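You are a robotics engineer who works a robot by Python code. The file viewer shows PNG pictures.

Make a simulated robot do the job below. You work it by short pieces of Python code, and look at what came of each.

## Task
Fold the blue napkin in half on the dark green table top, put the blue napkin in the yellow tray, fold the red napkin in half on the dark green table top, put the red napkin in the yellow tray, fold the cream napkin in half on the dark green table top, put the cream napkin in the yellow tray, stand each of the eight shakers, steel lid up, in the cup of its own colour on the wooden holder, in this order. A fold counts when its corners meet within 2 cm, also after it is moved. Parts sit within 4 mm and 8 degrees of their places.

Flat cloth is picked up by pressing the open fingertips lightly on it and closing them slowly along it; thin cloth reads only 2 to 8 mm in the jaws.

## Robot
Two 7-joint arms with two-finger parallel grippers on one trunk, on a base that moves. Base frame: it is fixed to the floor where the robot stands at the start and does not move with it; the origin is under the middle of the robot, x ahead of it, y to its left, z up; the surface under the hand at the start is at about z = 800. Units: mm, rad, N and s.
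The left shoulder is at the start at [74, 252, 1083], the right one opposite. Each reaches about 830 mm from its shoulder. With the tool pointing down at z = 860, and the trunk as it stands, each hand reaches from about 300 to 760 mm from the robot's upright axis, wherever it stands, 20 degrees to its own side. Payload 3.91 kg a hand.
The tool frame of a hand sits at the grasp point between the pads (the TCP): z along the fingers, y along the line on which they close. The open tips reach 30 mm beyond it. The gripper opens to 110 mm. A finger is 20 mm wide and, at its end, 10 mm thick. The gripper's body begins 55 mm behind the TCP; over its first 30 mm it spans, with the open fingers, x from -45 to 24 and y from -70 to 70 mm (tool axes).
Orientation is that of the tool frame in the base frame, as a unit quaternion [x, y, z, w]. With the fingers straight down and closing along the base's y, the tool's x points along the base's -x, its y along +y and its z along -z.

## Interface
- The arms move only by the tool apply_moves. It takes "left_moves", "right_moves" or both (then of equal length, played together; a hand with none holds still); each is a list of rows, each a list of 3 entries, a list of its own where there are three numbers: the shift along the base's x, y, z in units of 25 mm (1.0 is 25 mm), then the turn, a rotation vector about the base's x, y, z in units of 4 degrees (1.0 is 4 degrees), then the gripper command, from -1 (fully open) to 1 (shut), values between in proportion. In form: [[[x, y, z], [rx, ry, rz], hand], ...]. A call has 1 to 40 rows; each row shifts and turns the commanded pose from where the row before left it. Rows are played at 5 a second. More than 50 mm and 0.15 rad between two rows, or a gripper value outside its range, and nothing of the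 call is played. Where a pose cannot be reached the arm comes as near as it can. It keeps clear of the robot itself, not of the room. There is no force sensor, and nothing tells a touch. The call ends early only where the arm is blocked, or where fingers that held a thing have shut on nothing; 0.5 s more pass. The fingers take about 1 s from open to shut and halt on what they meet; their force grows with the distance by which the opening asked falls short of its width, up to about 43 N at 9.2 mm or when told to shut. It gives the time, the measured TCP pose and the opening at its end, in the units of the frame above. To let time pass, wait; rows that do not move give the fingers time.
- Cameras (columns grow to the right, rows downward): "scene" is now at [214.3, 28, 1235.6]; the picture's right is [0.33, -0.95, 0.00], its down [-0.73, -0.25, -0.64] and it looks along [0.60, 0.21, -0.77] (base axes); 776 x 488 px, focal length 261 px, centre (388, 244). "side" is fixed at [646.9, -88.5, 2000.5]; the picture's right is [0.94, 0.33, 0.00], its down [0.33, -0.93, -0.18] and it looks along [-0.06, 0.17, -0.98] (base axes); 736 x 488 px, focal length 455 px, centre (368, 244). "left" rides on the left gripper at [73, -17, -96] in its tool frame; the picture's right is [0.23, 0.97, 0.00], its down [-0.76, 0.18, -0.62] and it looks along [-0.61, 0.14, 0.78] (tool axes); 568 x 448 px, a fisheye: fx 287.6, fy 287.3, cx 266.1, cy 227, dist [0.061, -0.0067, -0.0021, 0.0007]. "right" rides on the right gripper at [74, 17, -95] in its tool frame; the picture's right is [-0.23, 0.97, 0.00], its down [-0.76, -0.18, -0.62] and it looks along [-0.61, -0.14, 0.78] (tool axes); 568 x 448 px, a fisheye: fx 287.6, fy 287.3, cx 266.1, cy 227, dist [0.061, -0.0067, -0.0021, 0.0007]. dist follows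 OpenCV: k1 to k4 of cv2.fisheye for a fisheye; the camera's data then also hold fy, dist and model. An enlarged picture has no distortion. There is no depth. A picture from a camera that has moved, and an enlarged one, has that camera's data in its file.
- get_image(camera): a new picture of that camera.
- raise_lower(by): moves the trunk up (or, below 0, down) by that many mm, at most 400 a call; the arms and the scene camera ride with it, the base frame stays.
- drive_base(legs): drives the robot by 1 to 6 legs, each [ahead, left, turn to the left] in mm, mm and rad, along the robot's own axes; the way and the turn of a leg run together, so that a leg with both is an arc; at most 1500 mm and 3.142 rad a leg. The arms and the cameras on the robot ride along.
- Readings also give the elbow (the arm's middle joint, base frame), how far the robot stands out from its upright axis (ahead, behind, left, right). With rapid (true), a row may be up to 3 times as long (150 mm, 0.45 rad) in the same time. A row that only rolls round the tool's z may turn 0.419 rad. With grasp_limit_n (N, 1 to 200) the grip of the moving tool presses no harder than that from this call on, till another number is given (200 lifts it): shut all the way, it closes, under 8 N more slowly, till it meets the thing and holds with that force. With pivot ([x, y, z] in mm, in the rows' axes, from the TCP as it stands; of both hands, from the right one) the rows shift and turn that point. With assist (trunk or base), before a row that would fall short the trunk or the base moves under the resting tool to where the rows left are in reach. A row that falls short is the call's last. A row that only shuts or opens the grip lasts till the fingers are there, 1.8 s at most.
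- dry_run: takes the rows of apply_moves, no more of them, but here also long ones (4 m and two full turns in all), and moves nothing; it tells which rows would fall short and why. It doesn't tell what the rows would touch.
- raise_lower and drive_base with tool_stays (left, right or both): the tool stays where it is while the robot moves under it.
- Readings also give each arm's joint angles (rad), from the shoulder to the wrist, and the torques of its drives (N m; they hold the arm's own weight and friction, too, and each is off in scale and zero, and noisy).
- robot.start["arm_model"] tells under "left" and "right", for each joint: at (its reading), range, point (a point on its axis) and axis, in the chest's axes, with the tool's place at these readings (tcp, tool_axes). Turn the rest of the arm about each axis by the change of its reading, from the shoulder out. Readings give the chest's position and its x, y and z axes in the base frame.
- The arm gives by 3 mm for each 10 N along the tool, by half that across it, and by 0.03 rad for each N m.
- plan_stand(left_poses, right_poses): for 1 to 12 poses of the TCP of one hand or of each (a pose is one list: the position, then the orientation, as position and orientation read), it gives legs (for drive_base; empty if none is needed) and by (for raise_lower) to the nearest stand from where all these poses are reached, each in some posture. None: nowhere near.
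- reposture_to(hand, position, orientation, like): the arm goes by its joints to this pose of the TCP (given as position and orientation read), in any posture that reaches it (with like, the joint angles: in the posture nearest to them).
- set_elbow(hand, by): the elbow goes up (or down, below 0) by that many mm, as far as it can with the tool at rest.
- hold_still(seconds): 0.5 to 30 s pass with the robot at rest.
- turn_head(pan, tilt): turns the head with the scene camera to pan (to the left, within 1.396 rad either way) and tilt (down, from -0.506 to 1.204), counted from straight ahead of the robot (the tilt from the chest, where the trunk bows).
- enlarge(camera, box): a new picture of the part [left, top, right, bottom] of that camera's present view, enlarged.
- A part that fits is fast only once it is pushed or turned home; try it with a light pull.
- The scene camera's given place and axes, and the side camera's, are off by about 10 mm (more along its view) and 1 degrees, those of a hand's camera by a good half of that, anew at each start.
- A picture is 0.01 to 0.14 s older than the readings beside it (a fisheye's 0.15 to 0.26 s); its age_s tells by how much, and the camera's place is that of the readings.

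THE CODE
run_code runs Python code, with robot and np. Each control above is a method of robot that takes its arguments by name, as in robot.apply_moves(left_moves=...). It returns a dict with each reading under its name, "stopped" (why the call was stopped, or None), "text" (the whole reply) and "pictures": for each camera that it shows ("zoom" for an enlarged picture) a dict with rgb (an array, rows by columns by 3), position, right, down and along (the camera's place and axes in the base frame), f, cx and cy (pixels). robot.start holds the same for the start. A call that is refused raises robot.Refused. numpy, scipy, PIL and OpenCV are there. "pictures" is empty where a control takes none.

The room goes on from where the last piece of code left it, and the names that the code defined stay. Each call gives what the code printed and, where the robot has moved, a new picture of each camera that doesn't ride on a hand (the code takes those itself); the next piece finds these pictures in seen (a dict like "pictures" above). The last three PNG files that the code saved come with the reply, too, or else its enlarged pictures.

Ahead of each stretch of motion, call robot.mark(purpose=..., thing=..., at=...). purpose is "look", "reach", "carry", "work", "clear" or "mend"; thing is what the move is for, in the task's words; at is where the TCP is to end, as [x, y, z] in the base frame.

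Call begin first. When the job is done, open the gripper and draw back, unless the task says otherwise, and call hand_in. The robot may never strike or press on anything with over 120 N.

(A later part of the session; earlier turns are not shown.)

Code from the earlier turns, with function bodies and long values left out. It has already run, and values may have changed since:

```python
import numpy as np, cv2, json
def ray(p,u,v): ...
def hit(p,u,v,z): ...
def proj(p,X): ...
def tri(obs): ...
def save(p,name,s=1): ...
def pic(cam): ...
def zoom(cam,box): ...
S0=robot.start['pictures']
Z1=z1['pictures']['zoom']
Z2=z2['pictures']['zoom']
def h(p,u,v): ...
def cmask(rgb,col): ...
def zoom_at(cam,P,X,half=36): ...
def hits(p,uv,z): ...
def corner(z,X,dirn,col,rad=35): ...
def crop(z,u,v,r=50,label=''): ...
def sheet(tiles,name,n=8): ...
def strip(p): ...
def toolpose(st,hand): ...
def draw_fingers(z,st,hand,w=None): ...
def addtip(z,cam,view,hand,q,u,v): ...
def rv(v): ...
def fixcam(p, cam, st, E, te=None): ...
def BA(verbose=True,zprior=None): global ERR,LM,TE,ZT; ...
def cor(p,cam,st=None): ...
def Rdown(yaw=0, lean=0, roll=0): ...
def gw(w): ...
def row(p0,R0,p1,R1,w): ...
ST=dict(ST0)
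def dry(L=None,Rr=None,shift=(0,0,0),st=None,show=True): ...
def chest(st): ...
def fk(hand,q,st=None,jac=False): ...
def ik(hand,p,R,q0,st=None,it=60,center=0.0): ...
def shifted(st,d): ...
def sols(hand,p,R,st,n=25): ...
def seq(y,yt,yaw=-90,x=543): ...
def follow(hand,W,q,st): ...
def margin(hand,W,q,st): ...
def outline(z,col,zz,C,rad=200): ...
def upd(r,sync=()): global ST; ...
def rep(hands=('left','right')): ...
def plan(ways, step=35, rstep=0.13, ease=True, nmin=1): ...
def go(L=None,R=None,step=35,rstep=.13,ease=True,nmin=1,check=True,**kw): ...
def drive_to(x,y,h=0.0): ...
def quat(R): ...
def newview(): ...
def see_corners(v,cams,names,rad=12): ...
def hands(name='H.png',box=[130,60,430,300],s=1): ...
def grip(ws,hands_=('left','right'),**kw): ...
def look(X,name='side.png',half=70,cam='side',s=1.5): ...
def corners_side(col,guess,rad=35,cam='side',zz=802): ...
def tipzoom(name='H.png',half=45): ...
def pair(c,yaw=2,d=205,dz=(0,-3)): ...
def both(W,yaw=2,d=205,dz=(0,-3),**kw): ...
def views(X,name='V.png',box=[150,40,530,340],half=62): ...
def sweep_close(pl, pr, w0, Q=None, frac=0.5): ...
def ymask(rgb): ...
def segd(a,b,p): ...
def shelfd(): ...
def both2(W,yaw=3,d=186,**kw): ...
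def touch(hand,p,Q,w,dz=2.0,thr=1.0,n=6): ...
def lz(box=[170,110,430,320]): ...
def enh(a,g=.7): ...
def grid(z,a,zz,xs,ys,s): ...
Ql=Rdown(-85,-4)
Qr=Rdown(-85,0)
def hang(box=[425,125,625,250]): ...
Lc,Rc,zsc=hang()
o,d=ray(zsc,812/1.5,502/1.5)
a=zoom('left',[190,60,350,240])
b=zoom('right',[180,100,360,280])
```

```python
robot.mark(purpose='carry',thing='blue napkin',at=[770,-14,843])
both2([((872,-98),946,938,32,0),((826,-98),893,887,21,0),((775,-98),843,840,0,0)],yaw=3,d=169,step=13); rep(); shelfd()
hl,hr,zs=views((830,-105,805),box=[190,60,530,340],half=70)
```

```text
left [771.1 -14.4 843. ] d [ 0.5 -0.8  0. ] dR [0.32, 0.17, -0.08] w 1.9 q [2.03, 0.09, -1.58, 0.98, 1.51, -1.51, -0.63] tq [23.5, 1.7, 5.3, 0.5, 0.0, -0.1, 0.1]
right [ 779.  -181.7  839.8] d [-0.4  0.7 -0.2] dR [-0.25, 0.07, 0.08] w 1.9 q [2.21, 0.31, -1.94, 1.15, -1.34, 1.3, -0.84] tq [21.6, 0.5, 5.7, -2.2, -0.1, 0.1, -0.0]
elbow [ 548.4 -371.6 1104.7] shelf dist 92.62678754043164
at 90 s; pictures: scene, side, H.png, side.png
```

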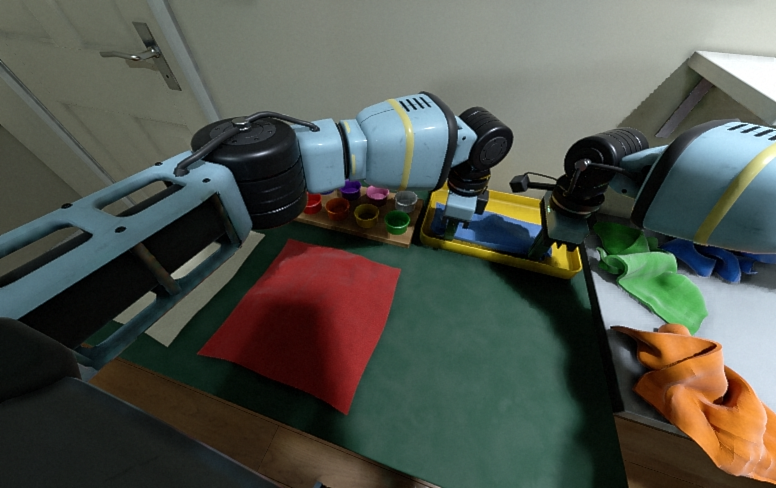

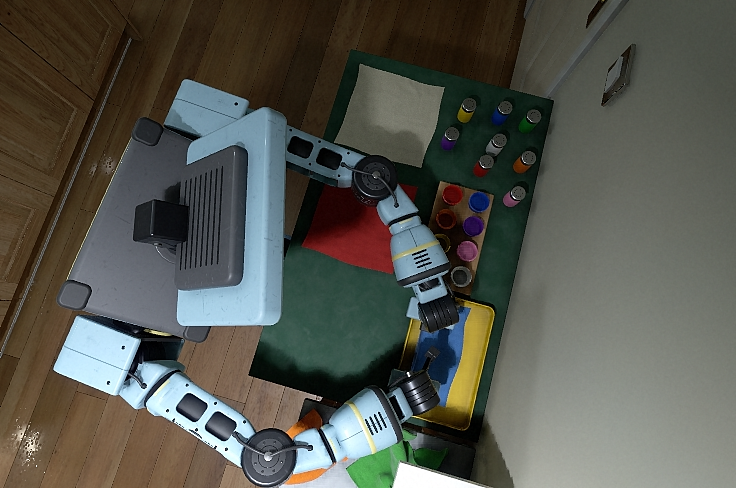

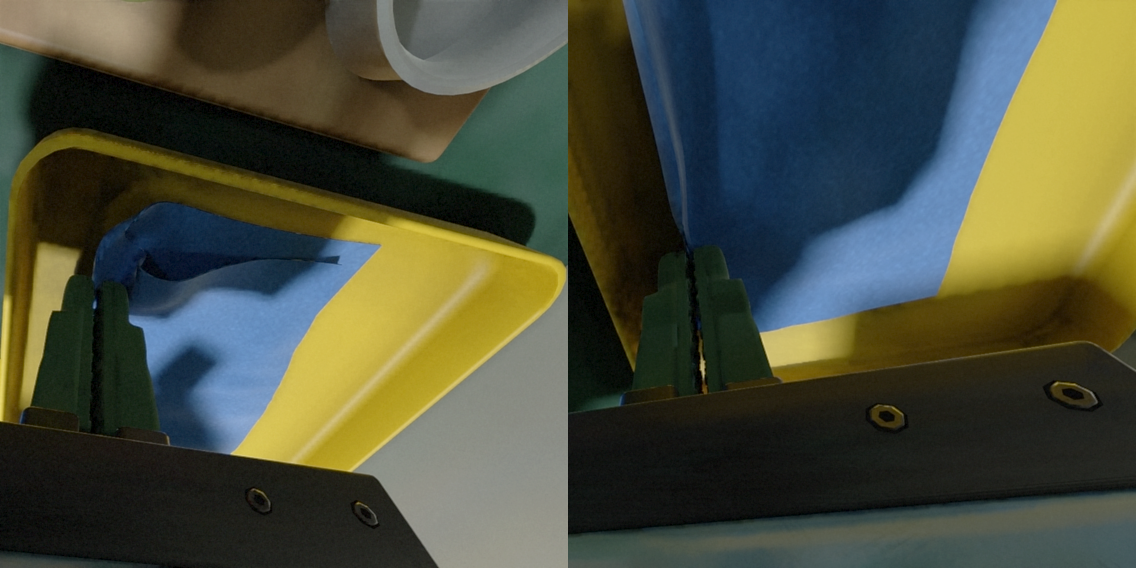

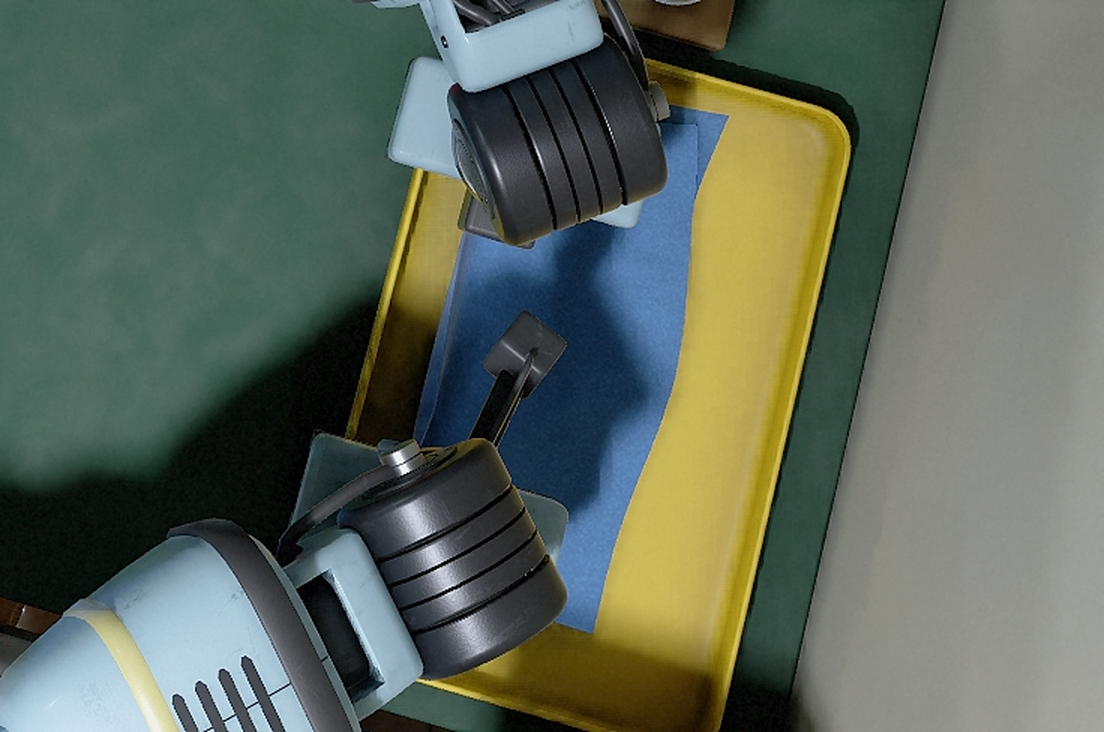

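```python
print('side topL',hit(zs,696/1.5,125/1.5,809),'botL',hit(zs,728/1.5,115/1.5,807),'topR',hit(zs,594/1.5,633/1.5,808))
print('left topL',hit(hl,339,263,809),'botL',hit(hl,381,244,807), tri([(zs,696/1.5,125/1.5),(hl,339,263)]),tri([(zs,728/1.5,115/1.5),(hl,381,244)]))
a=cor(zoom('left',[235,125,375,250]),'left',ST); b=zoom('right',[280,110,480,260])
save(np.hstack([enh(a['rgb']),enh(b['rgb'])]),'H.png',1.4)
z=zoom('scene',[425,190,570,280]); save(enh(z['rgb']),'c.png',1.5)
```

```text
side topL [861.4  28.  809. ] botL [875.3  37.9 807. ] topR [ 883.5 -215.5  808. ]
left topL [861.2  25.3 809. ] botL [873.2  36.1 807. ] (array([860.6,  26.7, 810.6]), [1.2, 1.2]) (array([875.2,  36.9, 805.5]), [1.1, 1.1])
at 90 s; pictures: H.png, c.png
```

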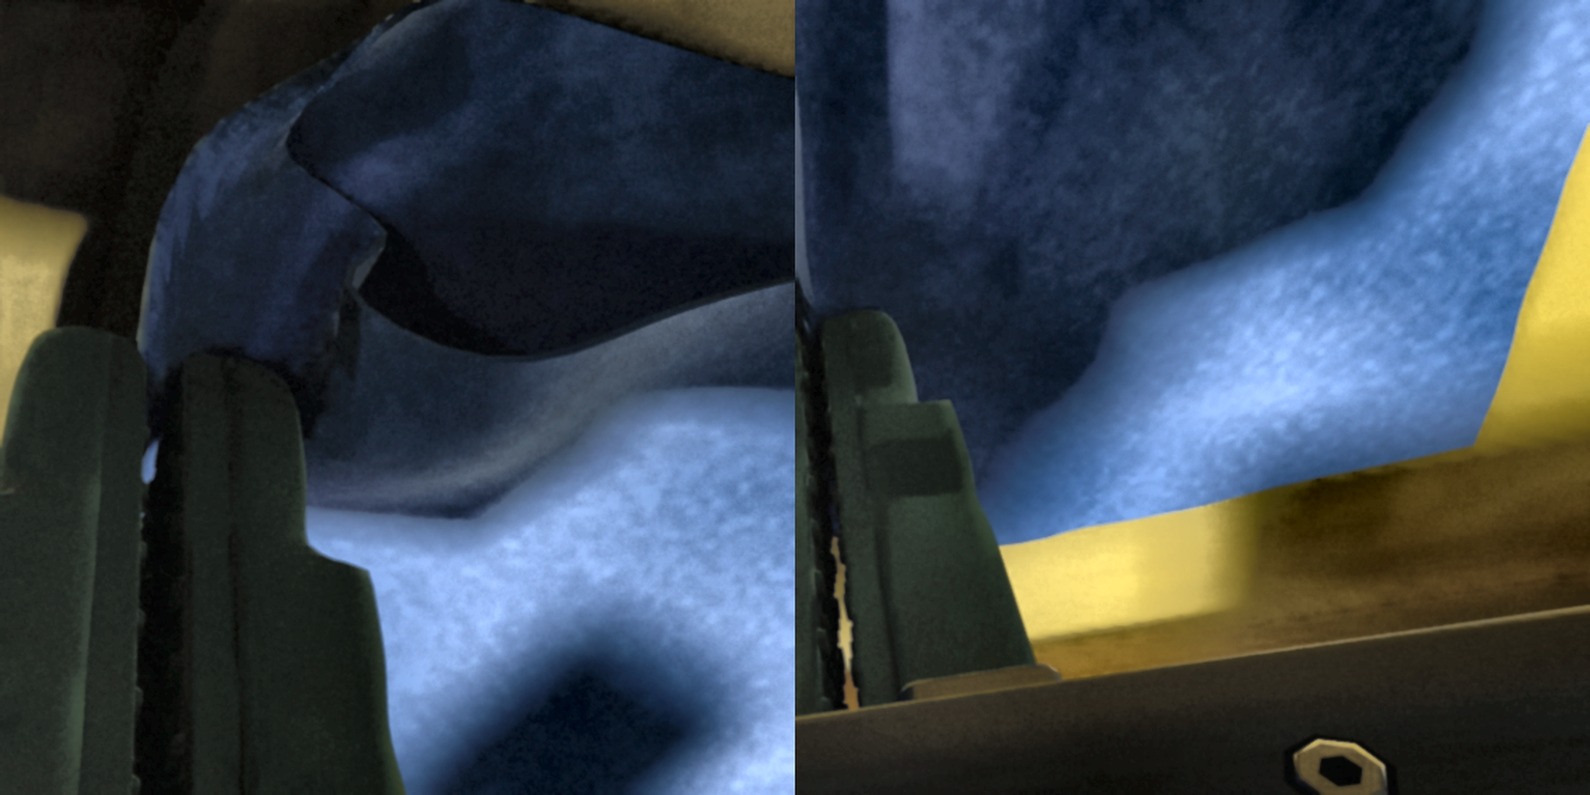

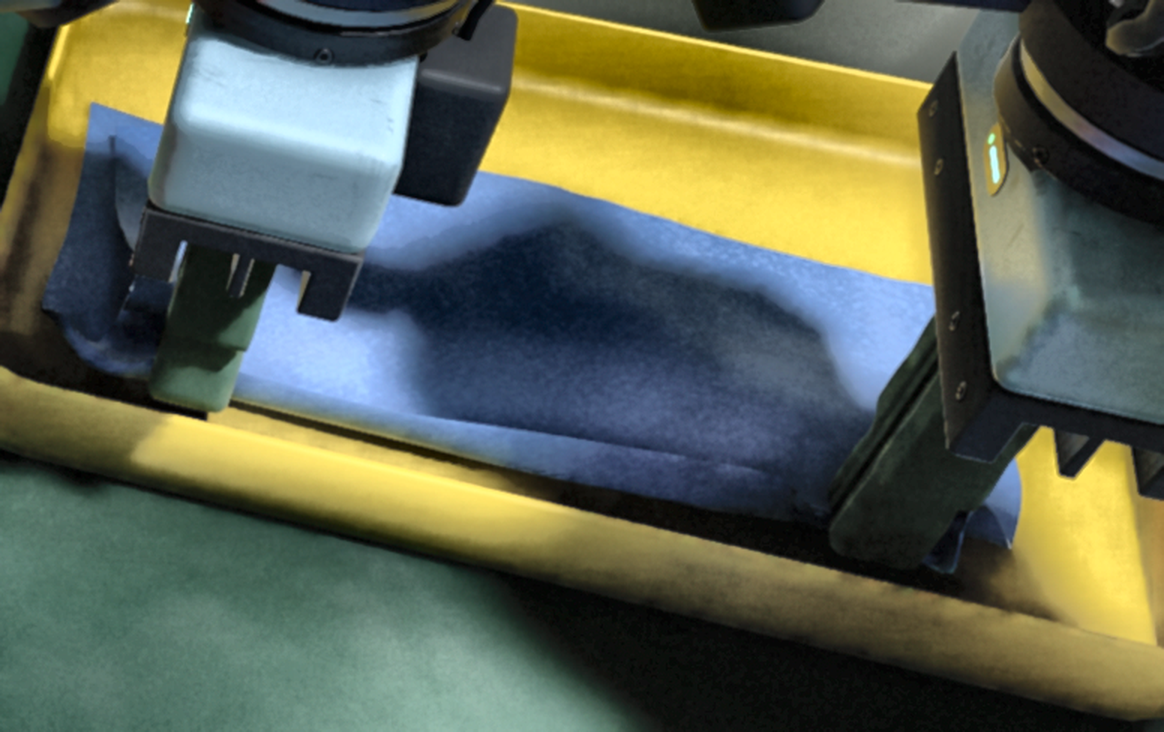

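```python
robot.mark(purpose='mend',thing='blue napkin',at=[790,-10,875])
grip([18],('left',))
go(L=[((772,-14,862),Rdown(-87,0),18),((788,-10,876),Rdown(-87,3),18)],step=12); rep(('left',))
hl=cor(zoom('left',[200,120,460,320]),'left',ST); save(enh(hl['rgb']),'H.png',1.7); zs=look((830,-105,805),half=70)
za=cor(zoom('scene',[420,180,510,250]),'scene'); save(enh(za['rgb']),'c.png',1.3)
```

```text
left [788.5 -10.8 876.9] d [ 0.5 -0.8  0.9] dR [0.0, -0.0, -0.16] w 18.0 q [2.07, 0.08, -1.56, 0.95, 1.49, -1.52, -0.65] tq [23.4, 1.3, 5.1, 0.7, 0.0, 0.1, 0.1]
at 92 s; pictures: scene, side, H.png, side.png, c.png
```

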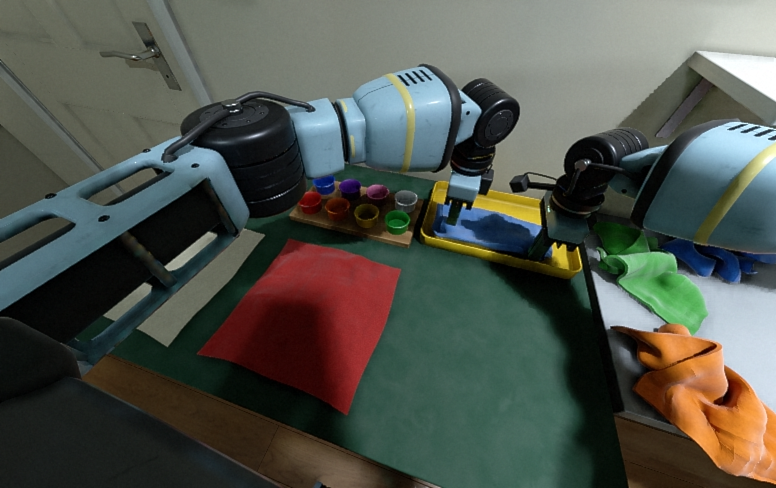

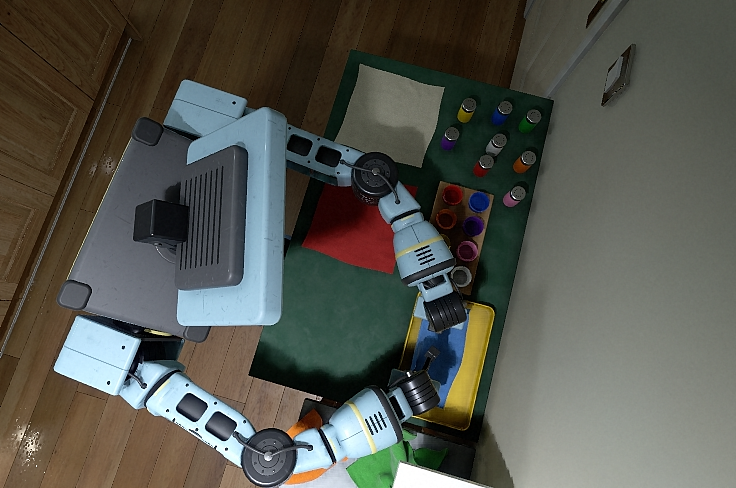

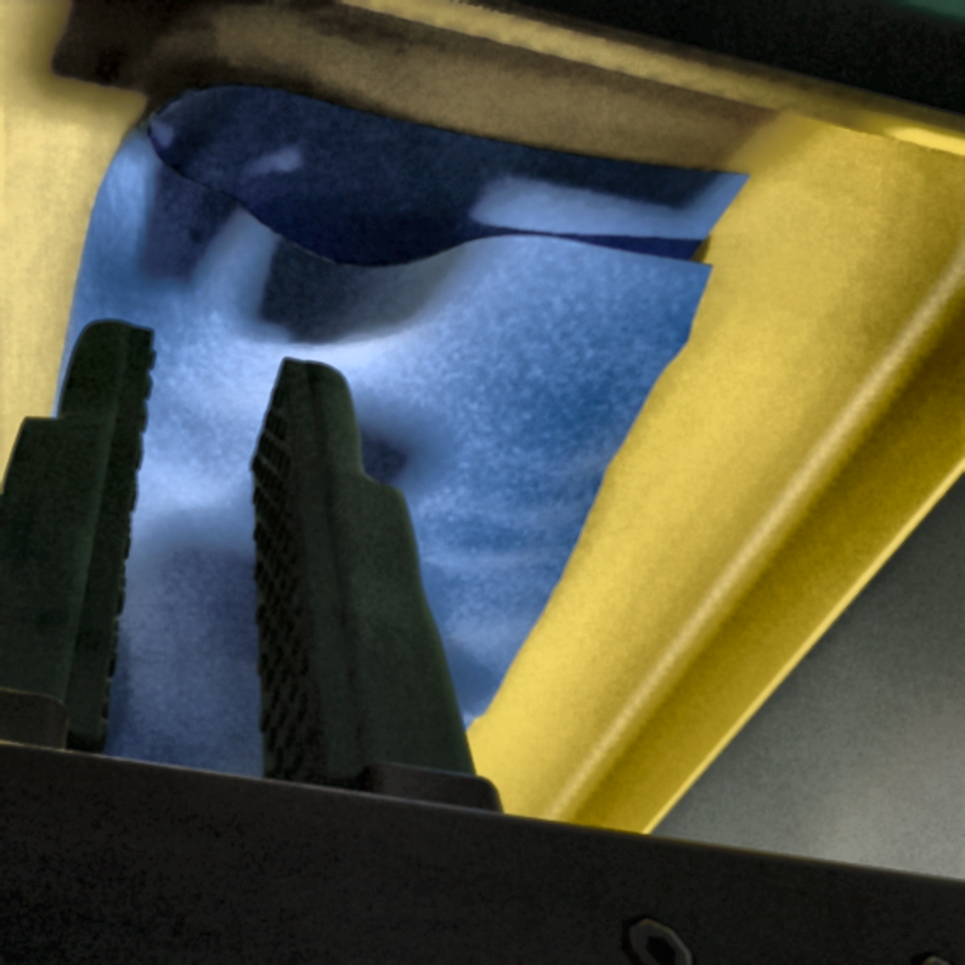

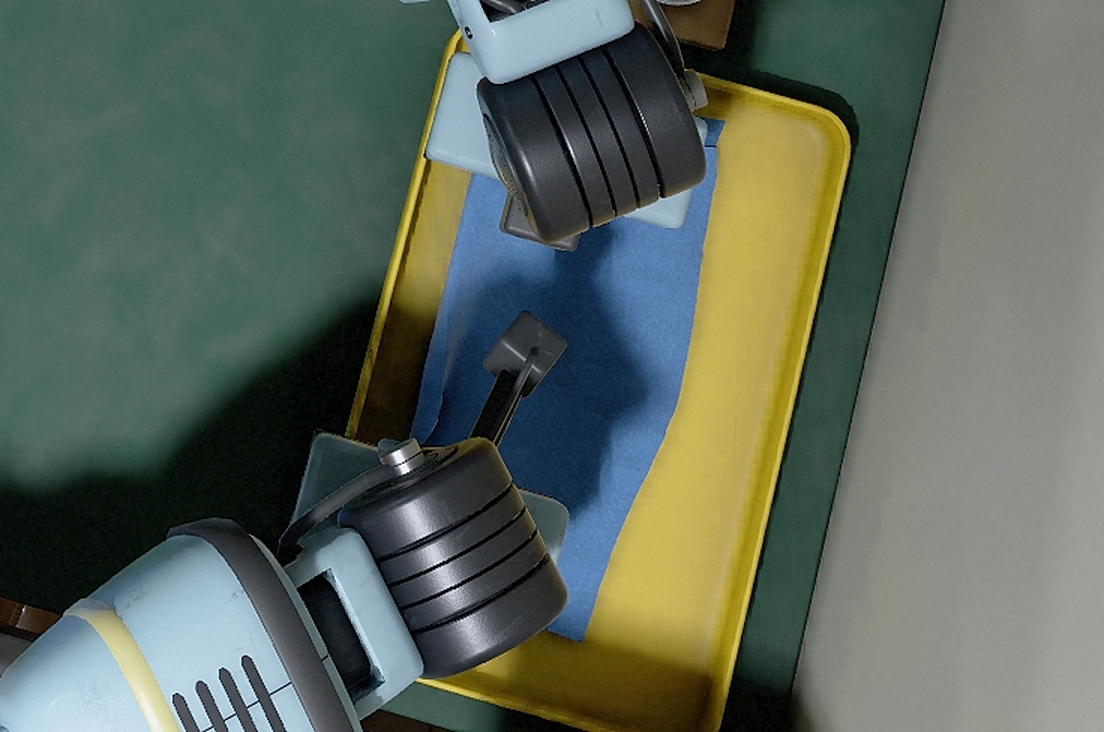

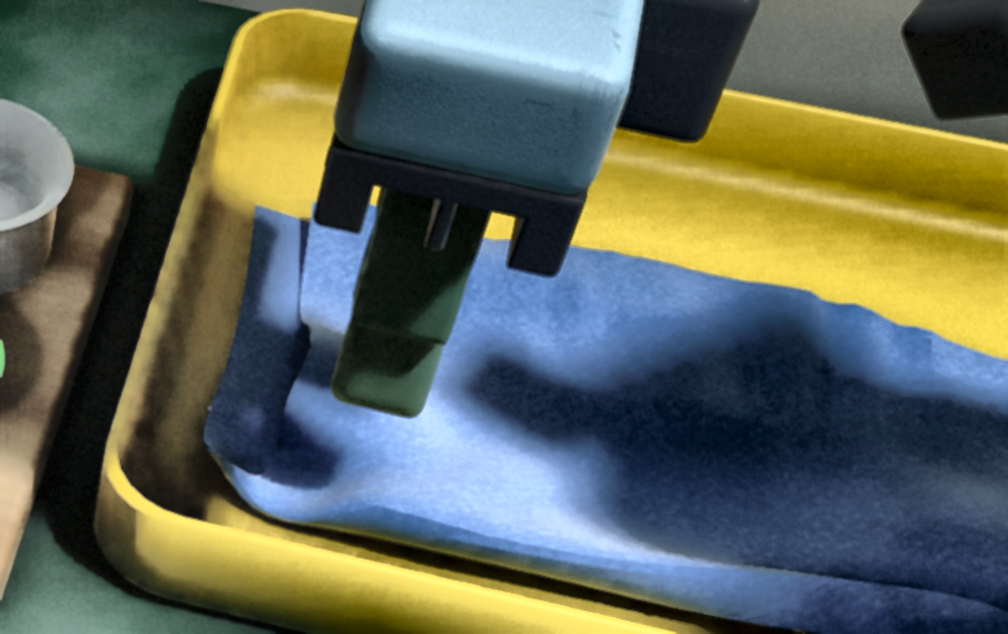

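```python
robot.mark(purpose='clear',thing='blue napkin',at=[640,-150,920])
grip([18],('right',))
go(L=[((786,-8,895),Rdown(-87,3),22),((760,30,925),Rdown(-87,3),30),((640,170,925),Rdown(-87.7,0),44)],
   R=[((779,-181,868),Rdown(-87,2),22),((750,-172,905),Rdown(-87,3),30),((620,-70,915),Rdown(-87.7,0),44)],step=32); rep()
zs=look((830,-105,805),half=62)
za=cor(zoom('scene',[425,185,585,285]),'scene'); save(enh(za['rgb']),'c.png',1.6)
```

```text
left [640.1 170.1 924.7] d [ 0.1  0.1 -0.3] dR [-0.16, -0.33, 0.13] w 43.0 q [2.13, 0.82, -1.51, 1.91, 1.61, -1.63, -0.43] tq [18.3, 1.1, 7.4, 0.2, 0.2, -0.0, 0.0]
right [619.  -69.3 914.9] d [-1.   0.7 -0.1] dR [-0.32, -0.33, -0.36] w 42.7 q [2.44, 0.26, -1.9, 1.75, -1.3, 1.29, -0.21] tq [17.5, 1.3, 6.9, -2.6, 0.2, 0.0, 0.0]
at 95 s; pictures: scene, side, side.png, c.png
```

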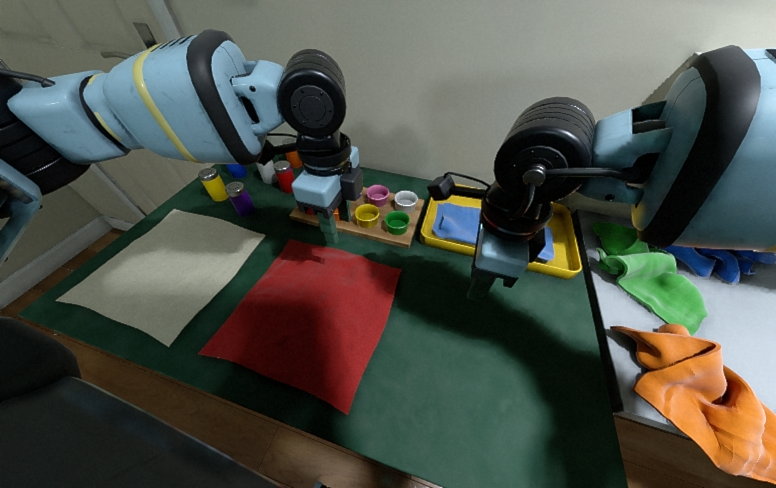

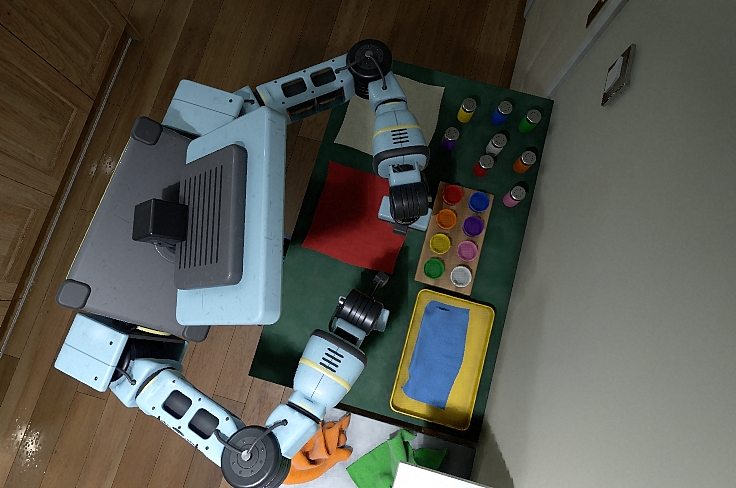

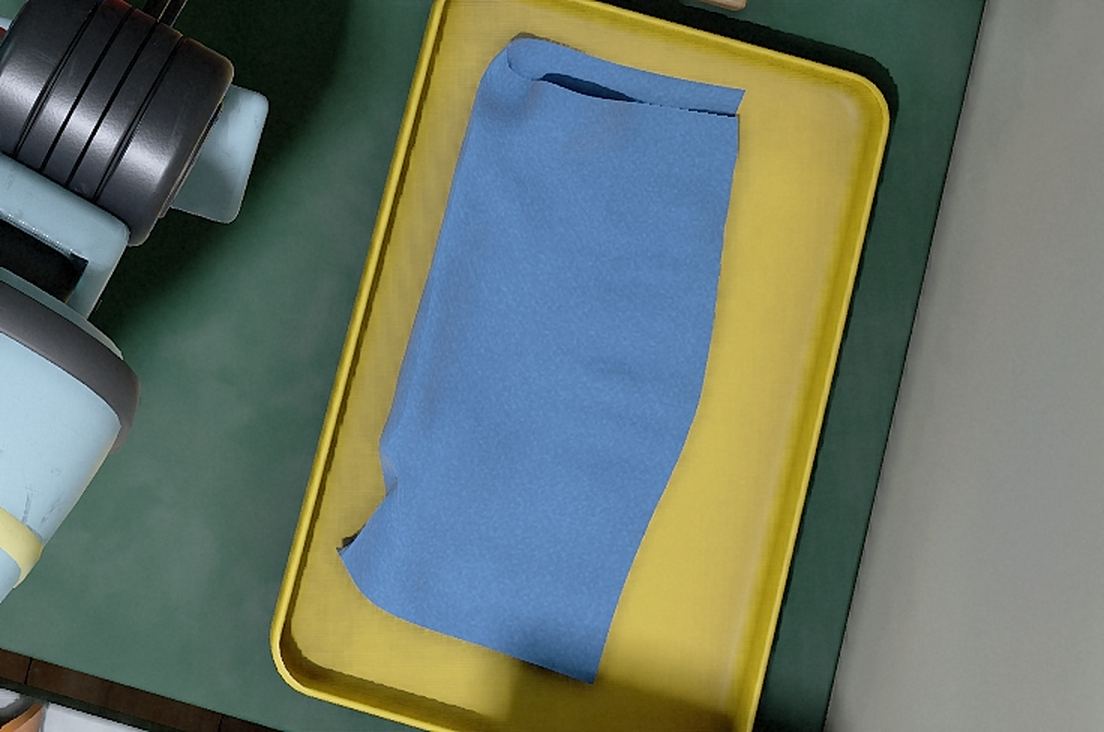

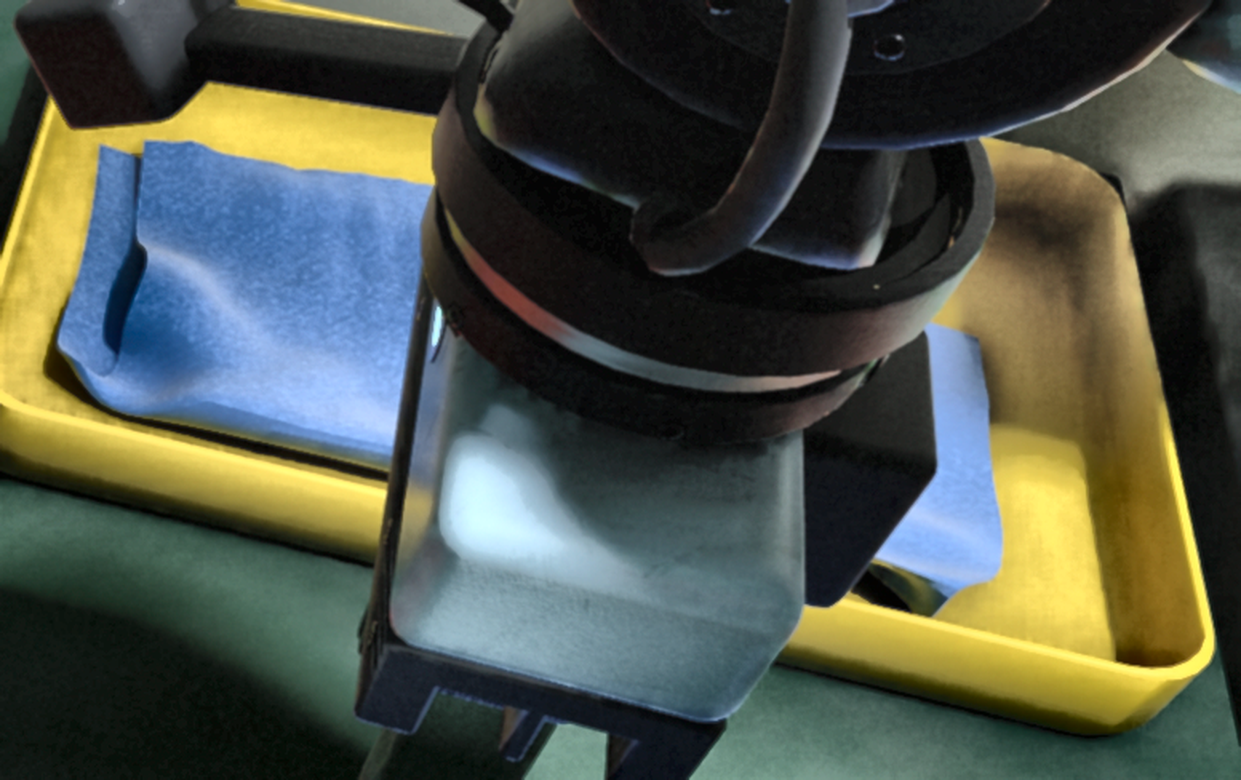

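```python
for k in LM:
    if k[0] in 'rc' and len(k)==3: print(k,LM[k])
z1c=cor(Z1,'side'); z2c=cor(Z2,'side'); s0=cor(S0['side'],'side')
orr=outline(cor(S0['scene'],'scene'),'r',803,(526,176)); orr2=outline(s0,'r',803,(526,176)); ocr=outline(z1c,'c',802.5,(510,478))
def edges(o,x):
    s=o[np.abs(o[:,0]-x)<2.5]; c=s[:,1].mean(); return s[s[:,1]>c,1].mean(),s[s[:,1]<c,1].mean()
print('red',edges(orr,526),edges(orr2,526),'cream',edges(ocr,510))
def ends(o,y):
    s=o[np.abs(o[:,1]-y)<2.5]; c=s[:,0].mean(); return s[s[:,0]<c,0].mean(),s[s[:,0]>c,0].mean()
for y in(268,86): print(y,ends(orr,y),ends(orr2,y))
for y in(570,388): print(y,ends(ocr,y))
Qa=lambda l:Rdown(-87.7,l)
r=dry([((523,267,870),Qa(0)),((523,267,830),Qa(0)),((655,268,972),Qa(18)),((590,268,888),Qa(10)),((525,267,838),Qa(0))],[((530,85,870),Qa(0)),((530,85,827),Qa(0)),((662,86,969),Qa(18)),((597,86,885),Qa(10)),((532,85,835),Qa(0))])
```

```text
cFL [631.  607.2 802.4]
cFR [640.  359.2 801.4]
cNL [380.3 600.8 802.7]
cNR [389.7 352.3 801.7]
rFL [647.5 304.1 803.1]
rFR [656.7  56.4 805.3]
rNL [397.1 297.9 805.7]
rNR [406.2  49.4 803.3]
red (np.float64(298.74280366790975), np.float64(43.60277313885718)) (np.float64(299.8896344913245), np.float64(42.106984179740195)) cream (np.float64(601.7501450169681), np.float64(349.20911304375545))
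268 (np.float64(402.12192470230684), np.float64(650.094081769991)) (np.float64(400.768078006183), np.float64(649.4470933141085))
86 (np.float64(408.4371249831915), np.float64(656.8901296032682)) (np.float64(408.0828784260786), np.float64(654.9688025437356))
570 (np.float64(386.36192568190796), np.float64(633.8515312773764))
388 (np.float64(392.11908487366793), np.float64(638.9006038028477))
every row is in reach
at 95 s; pictures: scene, side
```

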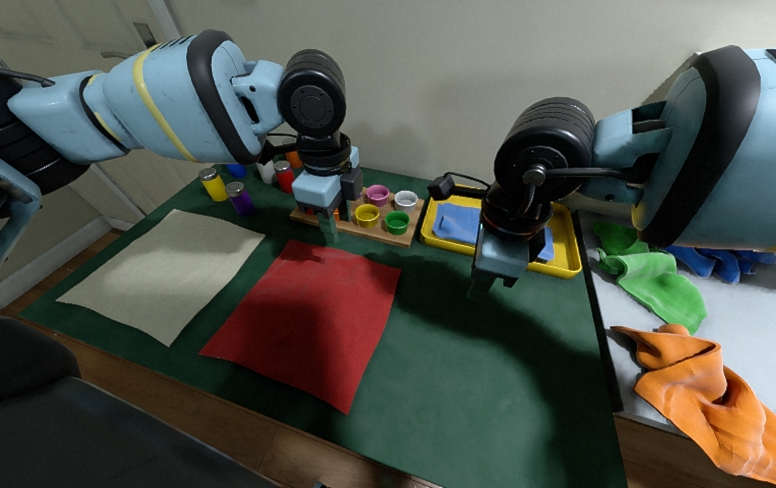

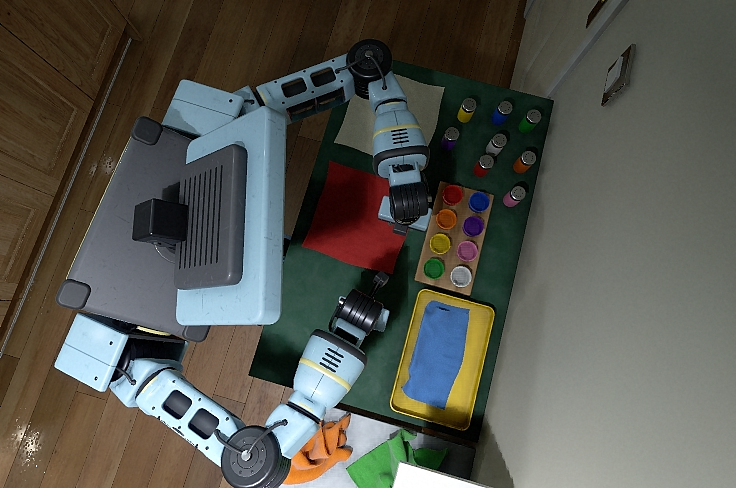

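```python
robot.mark(purpose='reach',thing='red napkin',at=[525,265,830])
Qr=Rdown(-87.8)
go(L=[((560,245,905),Qr,46),((525.5,265,872),Qr,46)],R=[((555,45,900),Qr,46),((531,76,869),Qr,46)],step=32); rep()
def handrel(col,names,xm):
    out={}
    for hnd,ks in names.items():
        o,t=corners_side(col,{k:LM[k] for k in ks},rad=15,cam=hnd,zz=803 if hnd=='left' else 800)
        for k in o: print(hnd,k,o[k][:2],'minus fit',(o[k]-LM[k])[:2])
        out[hnd]=o
    return out
o=handrel('r',{'left':['rNL','rFL'],'right':['rNR','rFR']},526)
save(np.hstack([pic('left')['rgb'],pic('right')['rgb']]),'H.png',1.3)
```

```text
left [525.7 263.9 872.4] d [ 0.2 -1.1  0.4] dR [0.17, -0.16, 0.23] w 46.1 q [2.01, 1.28, -1.53, 2.33, 1.5, -1.55, -0.47] tq [12.0, 2.5, 5.7, 0.5, 0.3, -0.0, 0.0]
right [530.9  76.6 868.2] d [-0.1  0.6 -0.8] dR [-0.41, 0.24, -0.26] w 45.8 q [2.37, -0.17, -1.88, 1.61, -1.31, 1.22, 0.09] tq [15.6, 2.7, 6.8, -2.0, 0.0, -0.0, 0.0]
left rNL [394.6 295.7] minus fit [-2.6 -2.2]
left rFL [646.  305.2] minus fit [-1.4  1.1]
right rNR [403.9  49.9] minus fit [-2.3  0.5]
right rFR [655.7  56. ] minus fit [-1.1 -0.4]
at 97 s; pictures: scene, side, H.png
```

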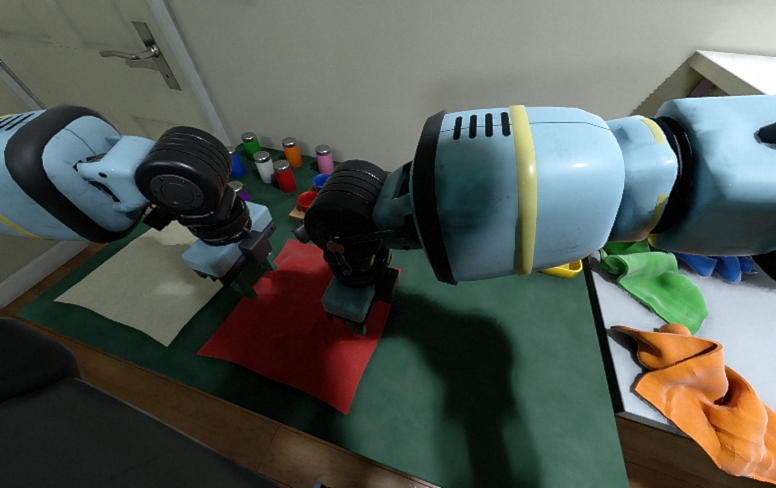

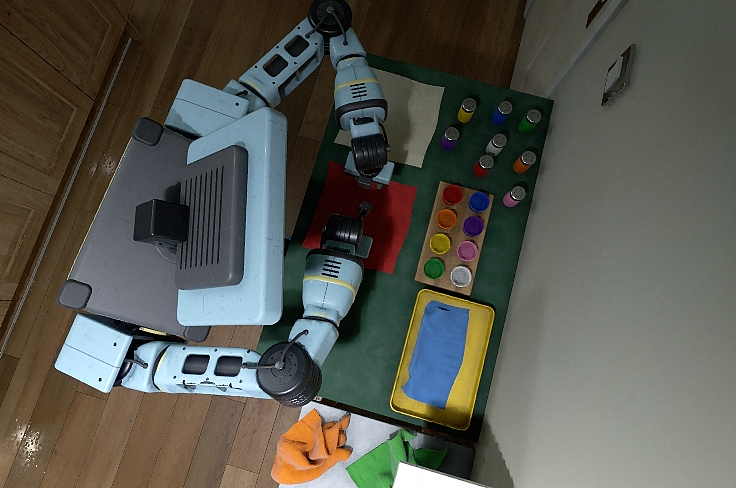

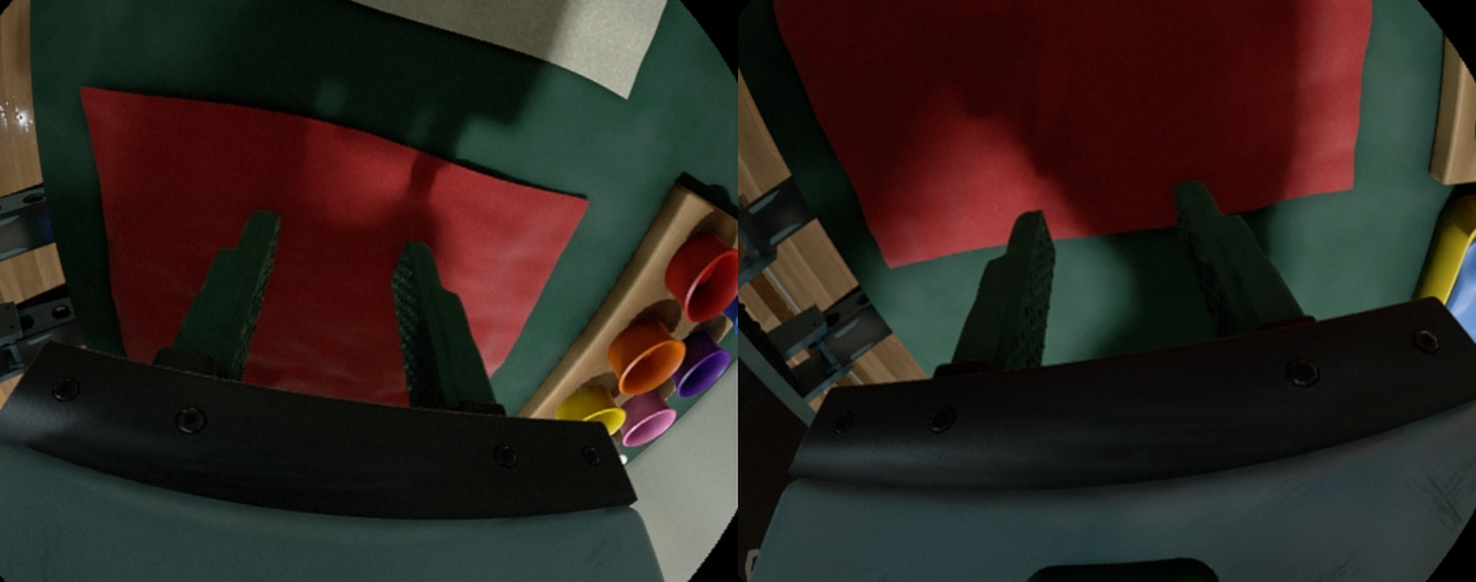

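```python
pl=np.array([523.5,266,830.5]); pr=np.array([530.5,76.5,827.5])
go(L=[(pl+[0,0,8],Qr,46),(pl,Qr,46)],R=[(pr+[0,0,8],Qr,46),(pr,Qr,46)],step=9); rep()
```

```text
left [524. 265. 833.] d [ 0.5 -1.   2.5] dR [0.08, -0.08, -0.26] w 46.1 q [1.96, 1.27, -1.62, 2.32, 1.4, -1.46, -0.48] tq [9.8, 2.0, 4.8, 0.8, 0.2, 0.3, 0.1]
right [530.3  76.9 829. ] d [-0.2  0.4  1.5] dR [-0.41, 0.24, -0.26] w 45.8 q [2.31, -0.19, -1.94, 1.6, -1.37, 1.17, 0.1] tq [14.2, 2.2, 5.5, -1.8, 0.1, -0.0, -0.1]
at 99 s; pictures: scene, side
```

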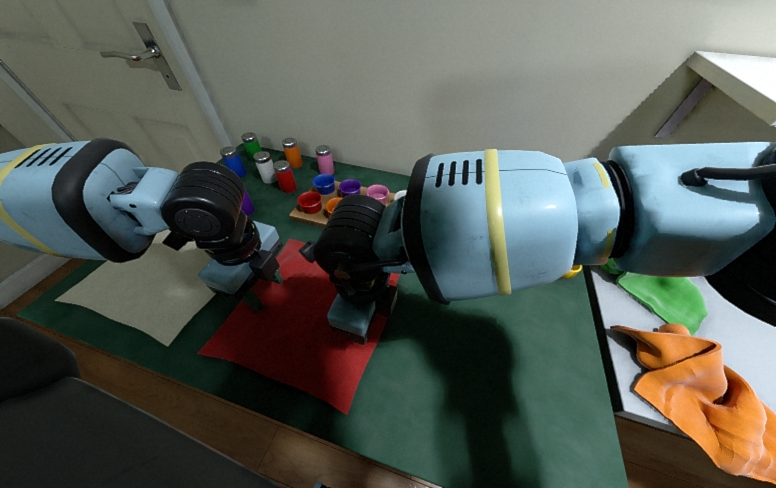

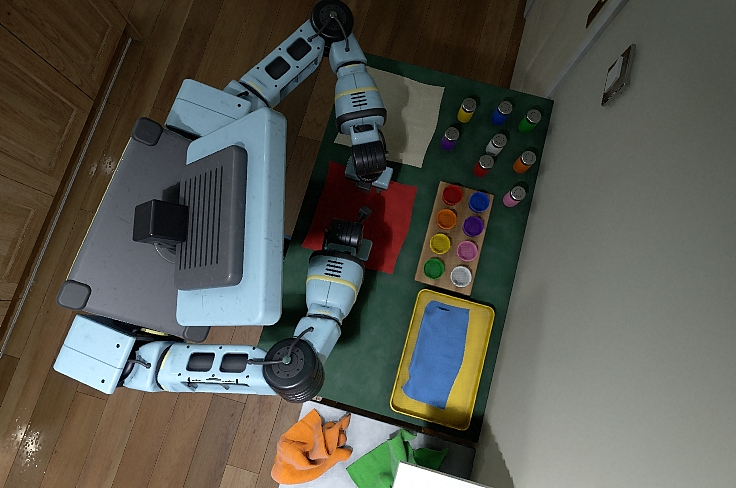

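```python
robot.mark(purpose='work',thing='red napkin',at=[524,265,831])
def gath(col):
    out={}
    for hnd,ks in(('left',['NL','FL']),('right',['NR','FR'])):
        g={col+k:LM[col+k]+[10 if k[0]=='N' else -10,0,0] for k in ks}
        out.update(corners_side(col,g,rad=30,cam=hnd,zz=803 if hnd=='left' else 800)[0])
    return out
g0=gath('r')
grip([41,36,31,26]); g1=gath('r'); print({k:g1[k][:2]-g0[k][:2] for k in g1},ST['left_gripper_width'],ST['right_gripper_width'])
tipzoom('H1.png',half=70)
```

```text
{'rNL': array([ 6.5, -0.1]), 'rFL': array([-15.3,   0.9]), 'rNR': array([5.6, 0.4]), 'rFR': array([-2.6,  4.3])} 25.9 25.9
at 101 s; pictures: scene, side, H1.png
```

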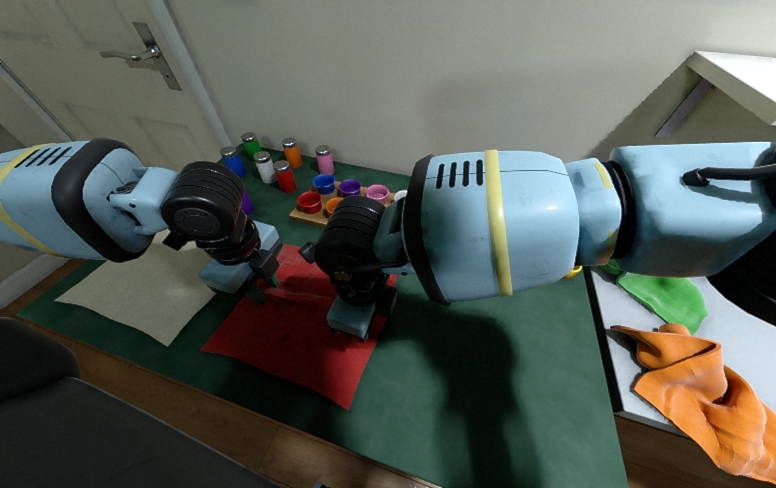

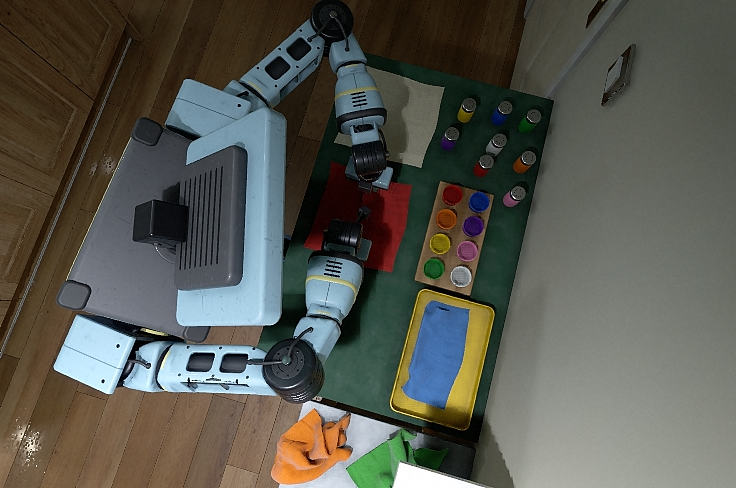

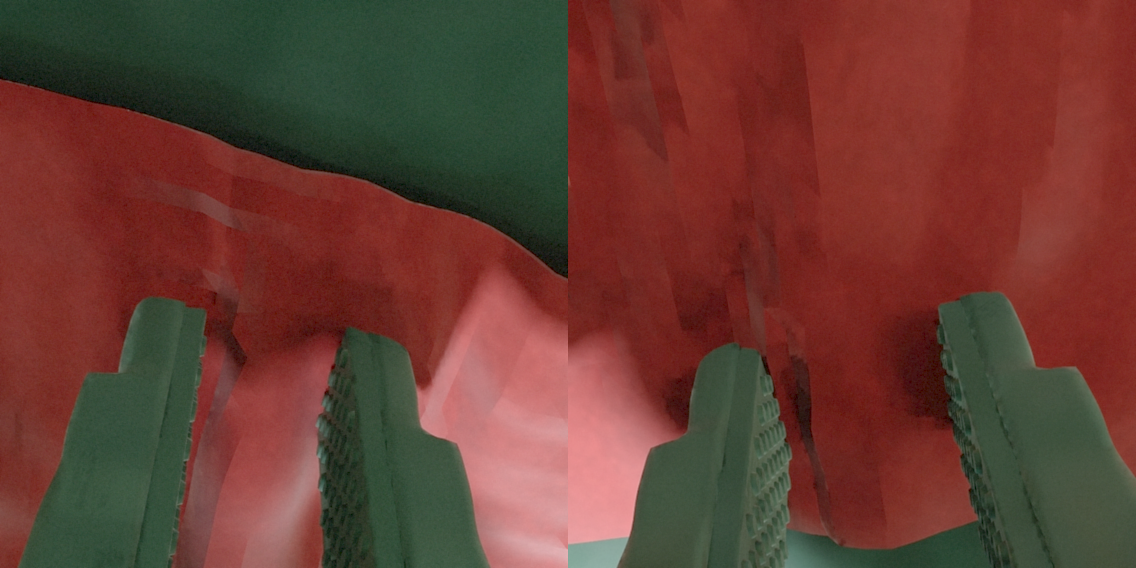

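```python
grip([21,16,12,0]); rep()
def gath(col,dx=10):
    out={}
    for hnd,ks in(('left',['NL','FL']),('right',['NR','FR'])):
        g={col+k:LM[col+k]+[dx if k[0]=='N' else -dx,0,0] for k in ks}
        out.update(corners_side(col,g,rad=30,cam=hnd,zz=803 if hnd=='left' else 800)[0])
    return out
g2=gath('r',20); print({k:g2[k][:2]-g0[k][:2] for k in g2})
for k in g2: print(k,'tail',abs(g2[k][0]-ST[('left' if k[2]=='L' else 'right')+'_position'][0]))
tipzoom('H1.png',half=70); zs=look((526,176,802),half=62)
```

```text
left [524.  264.6 832.9] d [ 0.5 -1.4  2.4] dR [0.09, -0.24, -0.09] w 1.4 q [1.95, 1.27, -1.62, 2.32, 1.4, -1.46, -0.48] tq [9.7, 3.8, 4.4, 1.2, -0.0, -0.2, 0.1]
right [529.5  77.6 828.9] d [-1.   1.1  1.4] dR [0.24, 0.25, -0.09] w 1.9 q [2.31, -0.18, -1.94, 1.6, -1.37, 1.16, 0.1] tq [14.1, 3.1, 4.6, -1.3, 0.1, 0.4, -0.0]
{'rNL': array([16. , -1.6]), 'rFL': array([-34.3,  -0.7]), 'rNR': array([18.1, -1.6]), 'rFR': array([-15.2,   2.3])}
rNL tail 113.73626207856864
rFL tail 91.32679468360504
rNR tail 108.68422689857732
rFR tail 113.23966807331453
at 103 s; pictures: scene, side, H1.png, side.png
```

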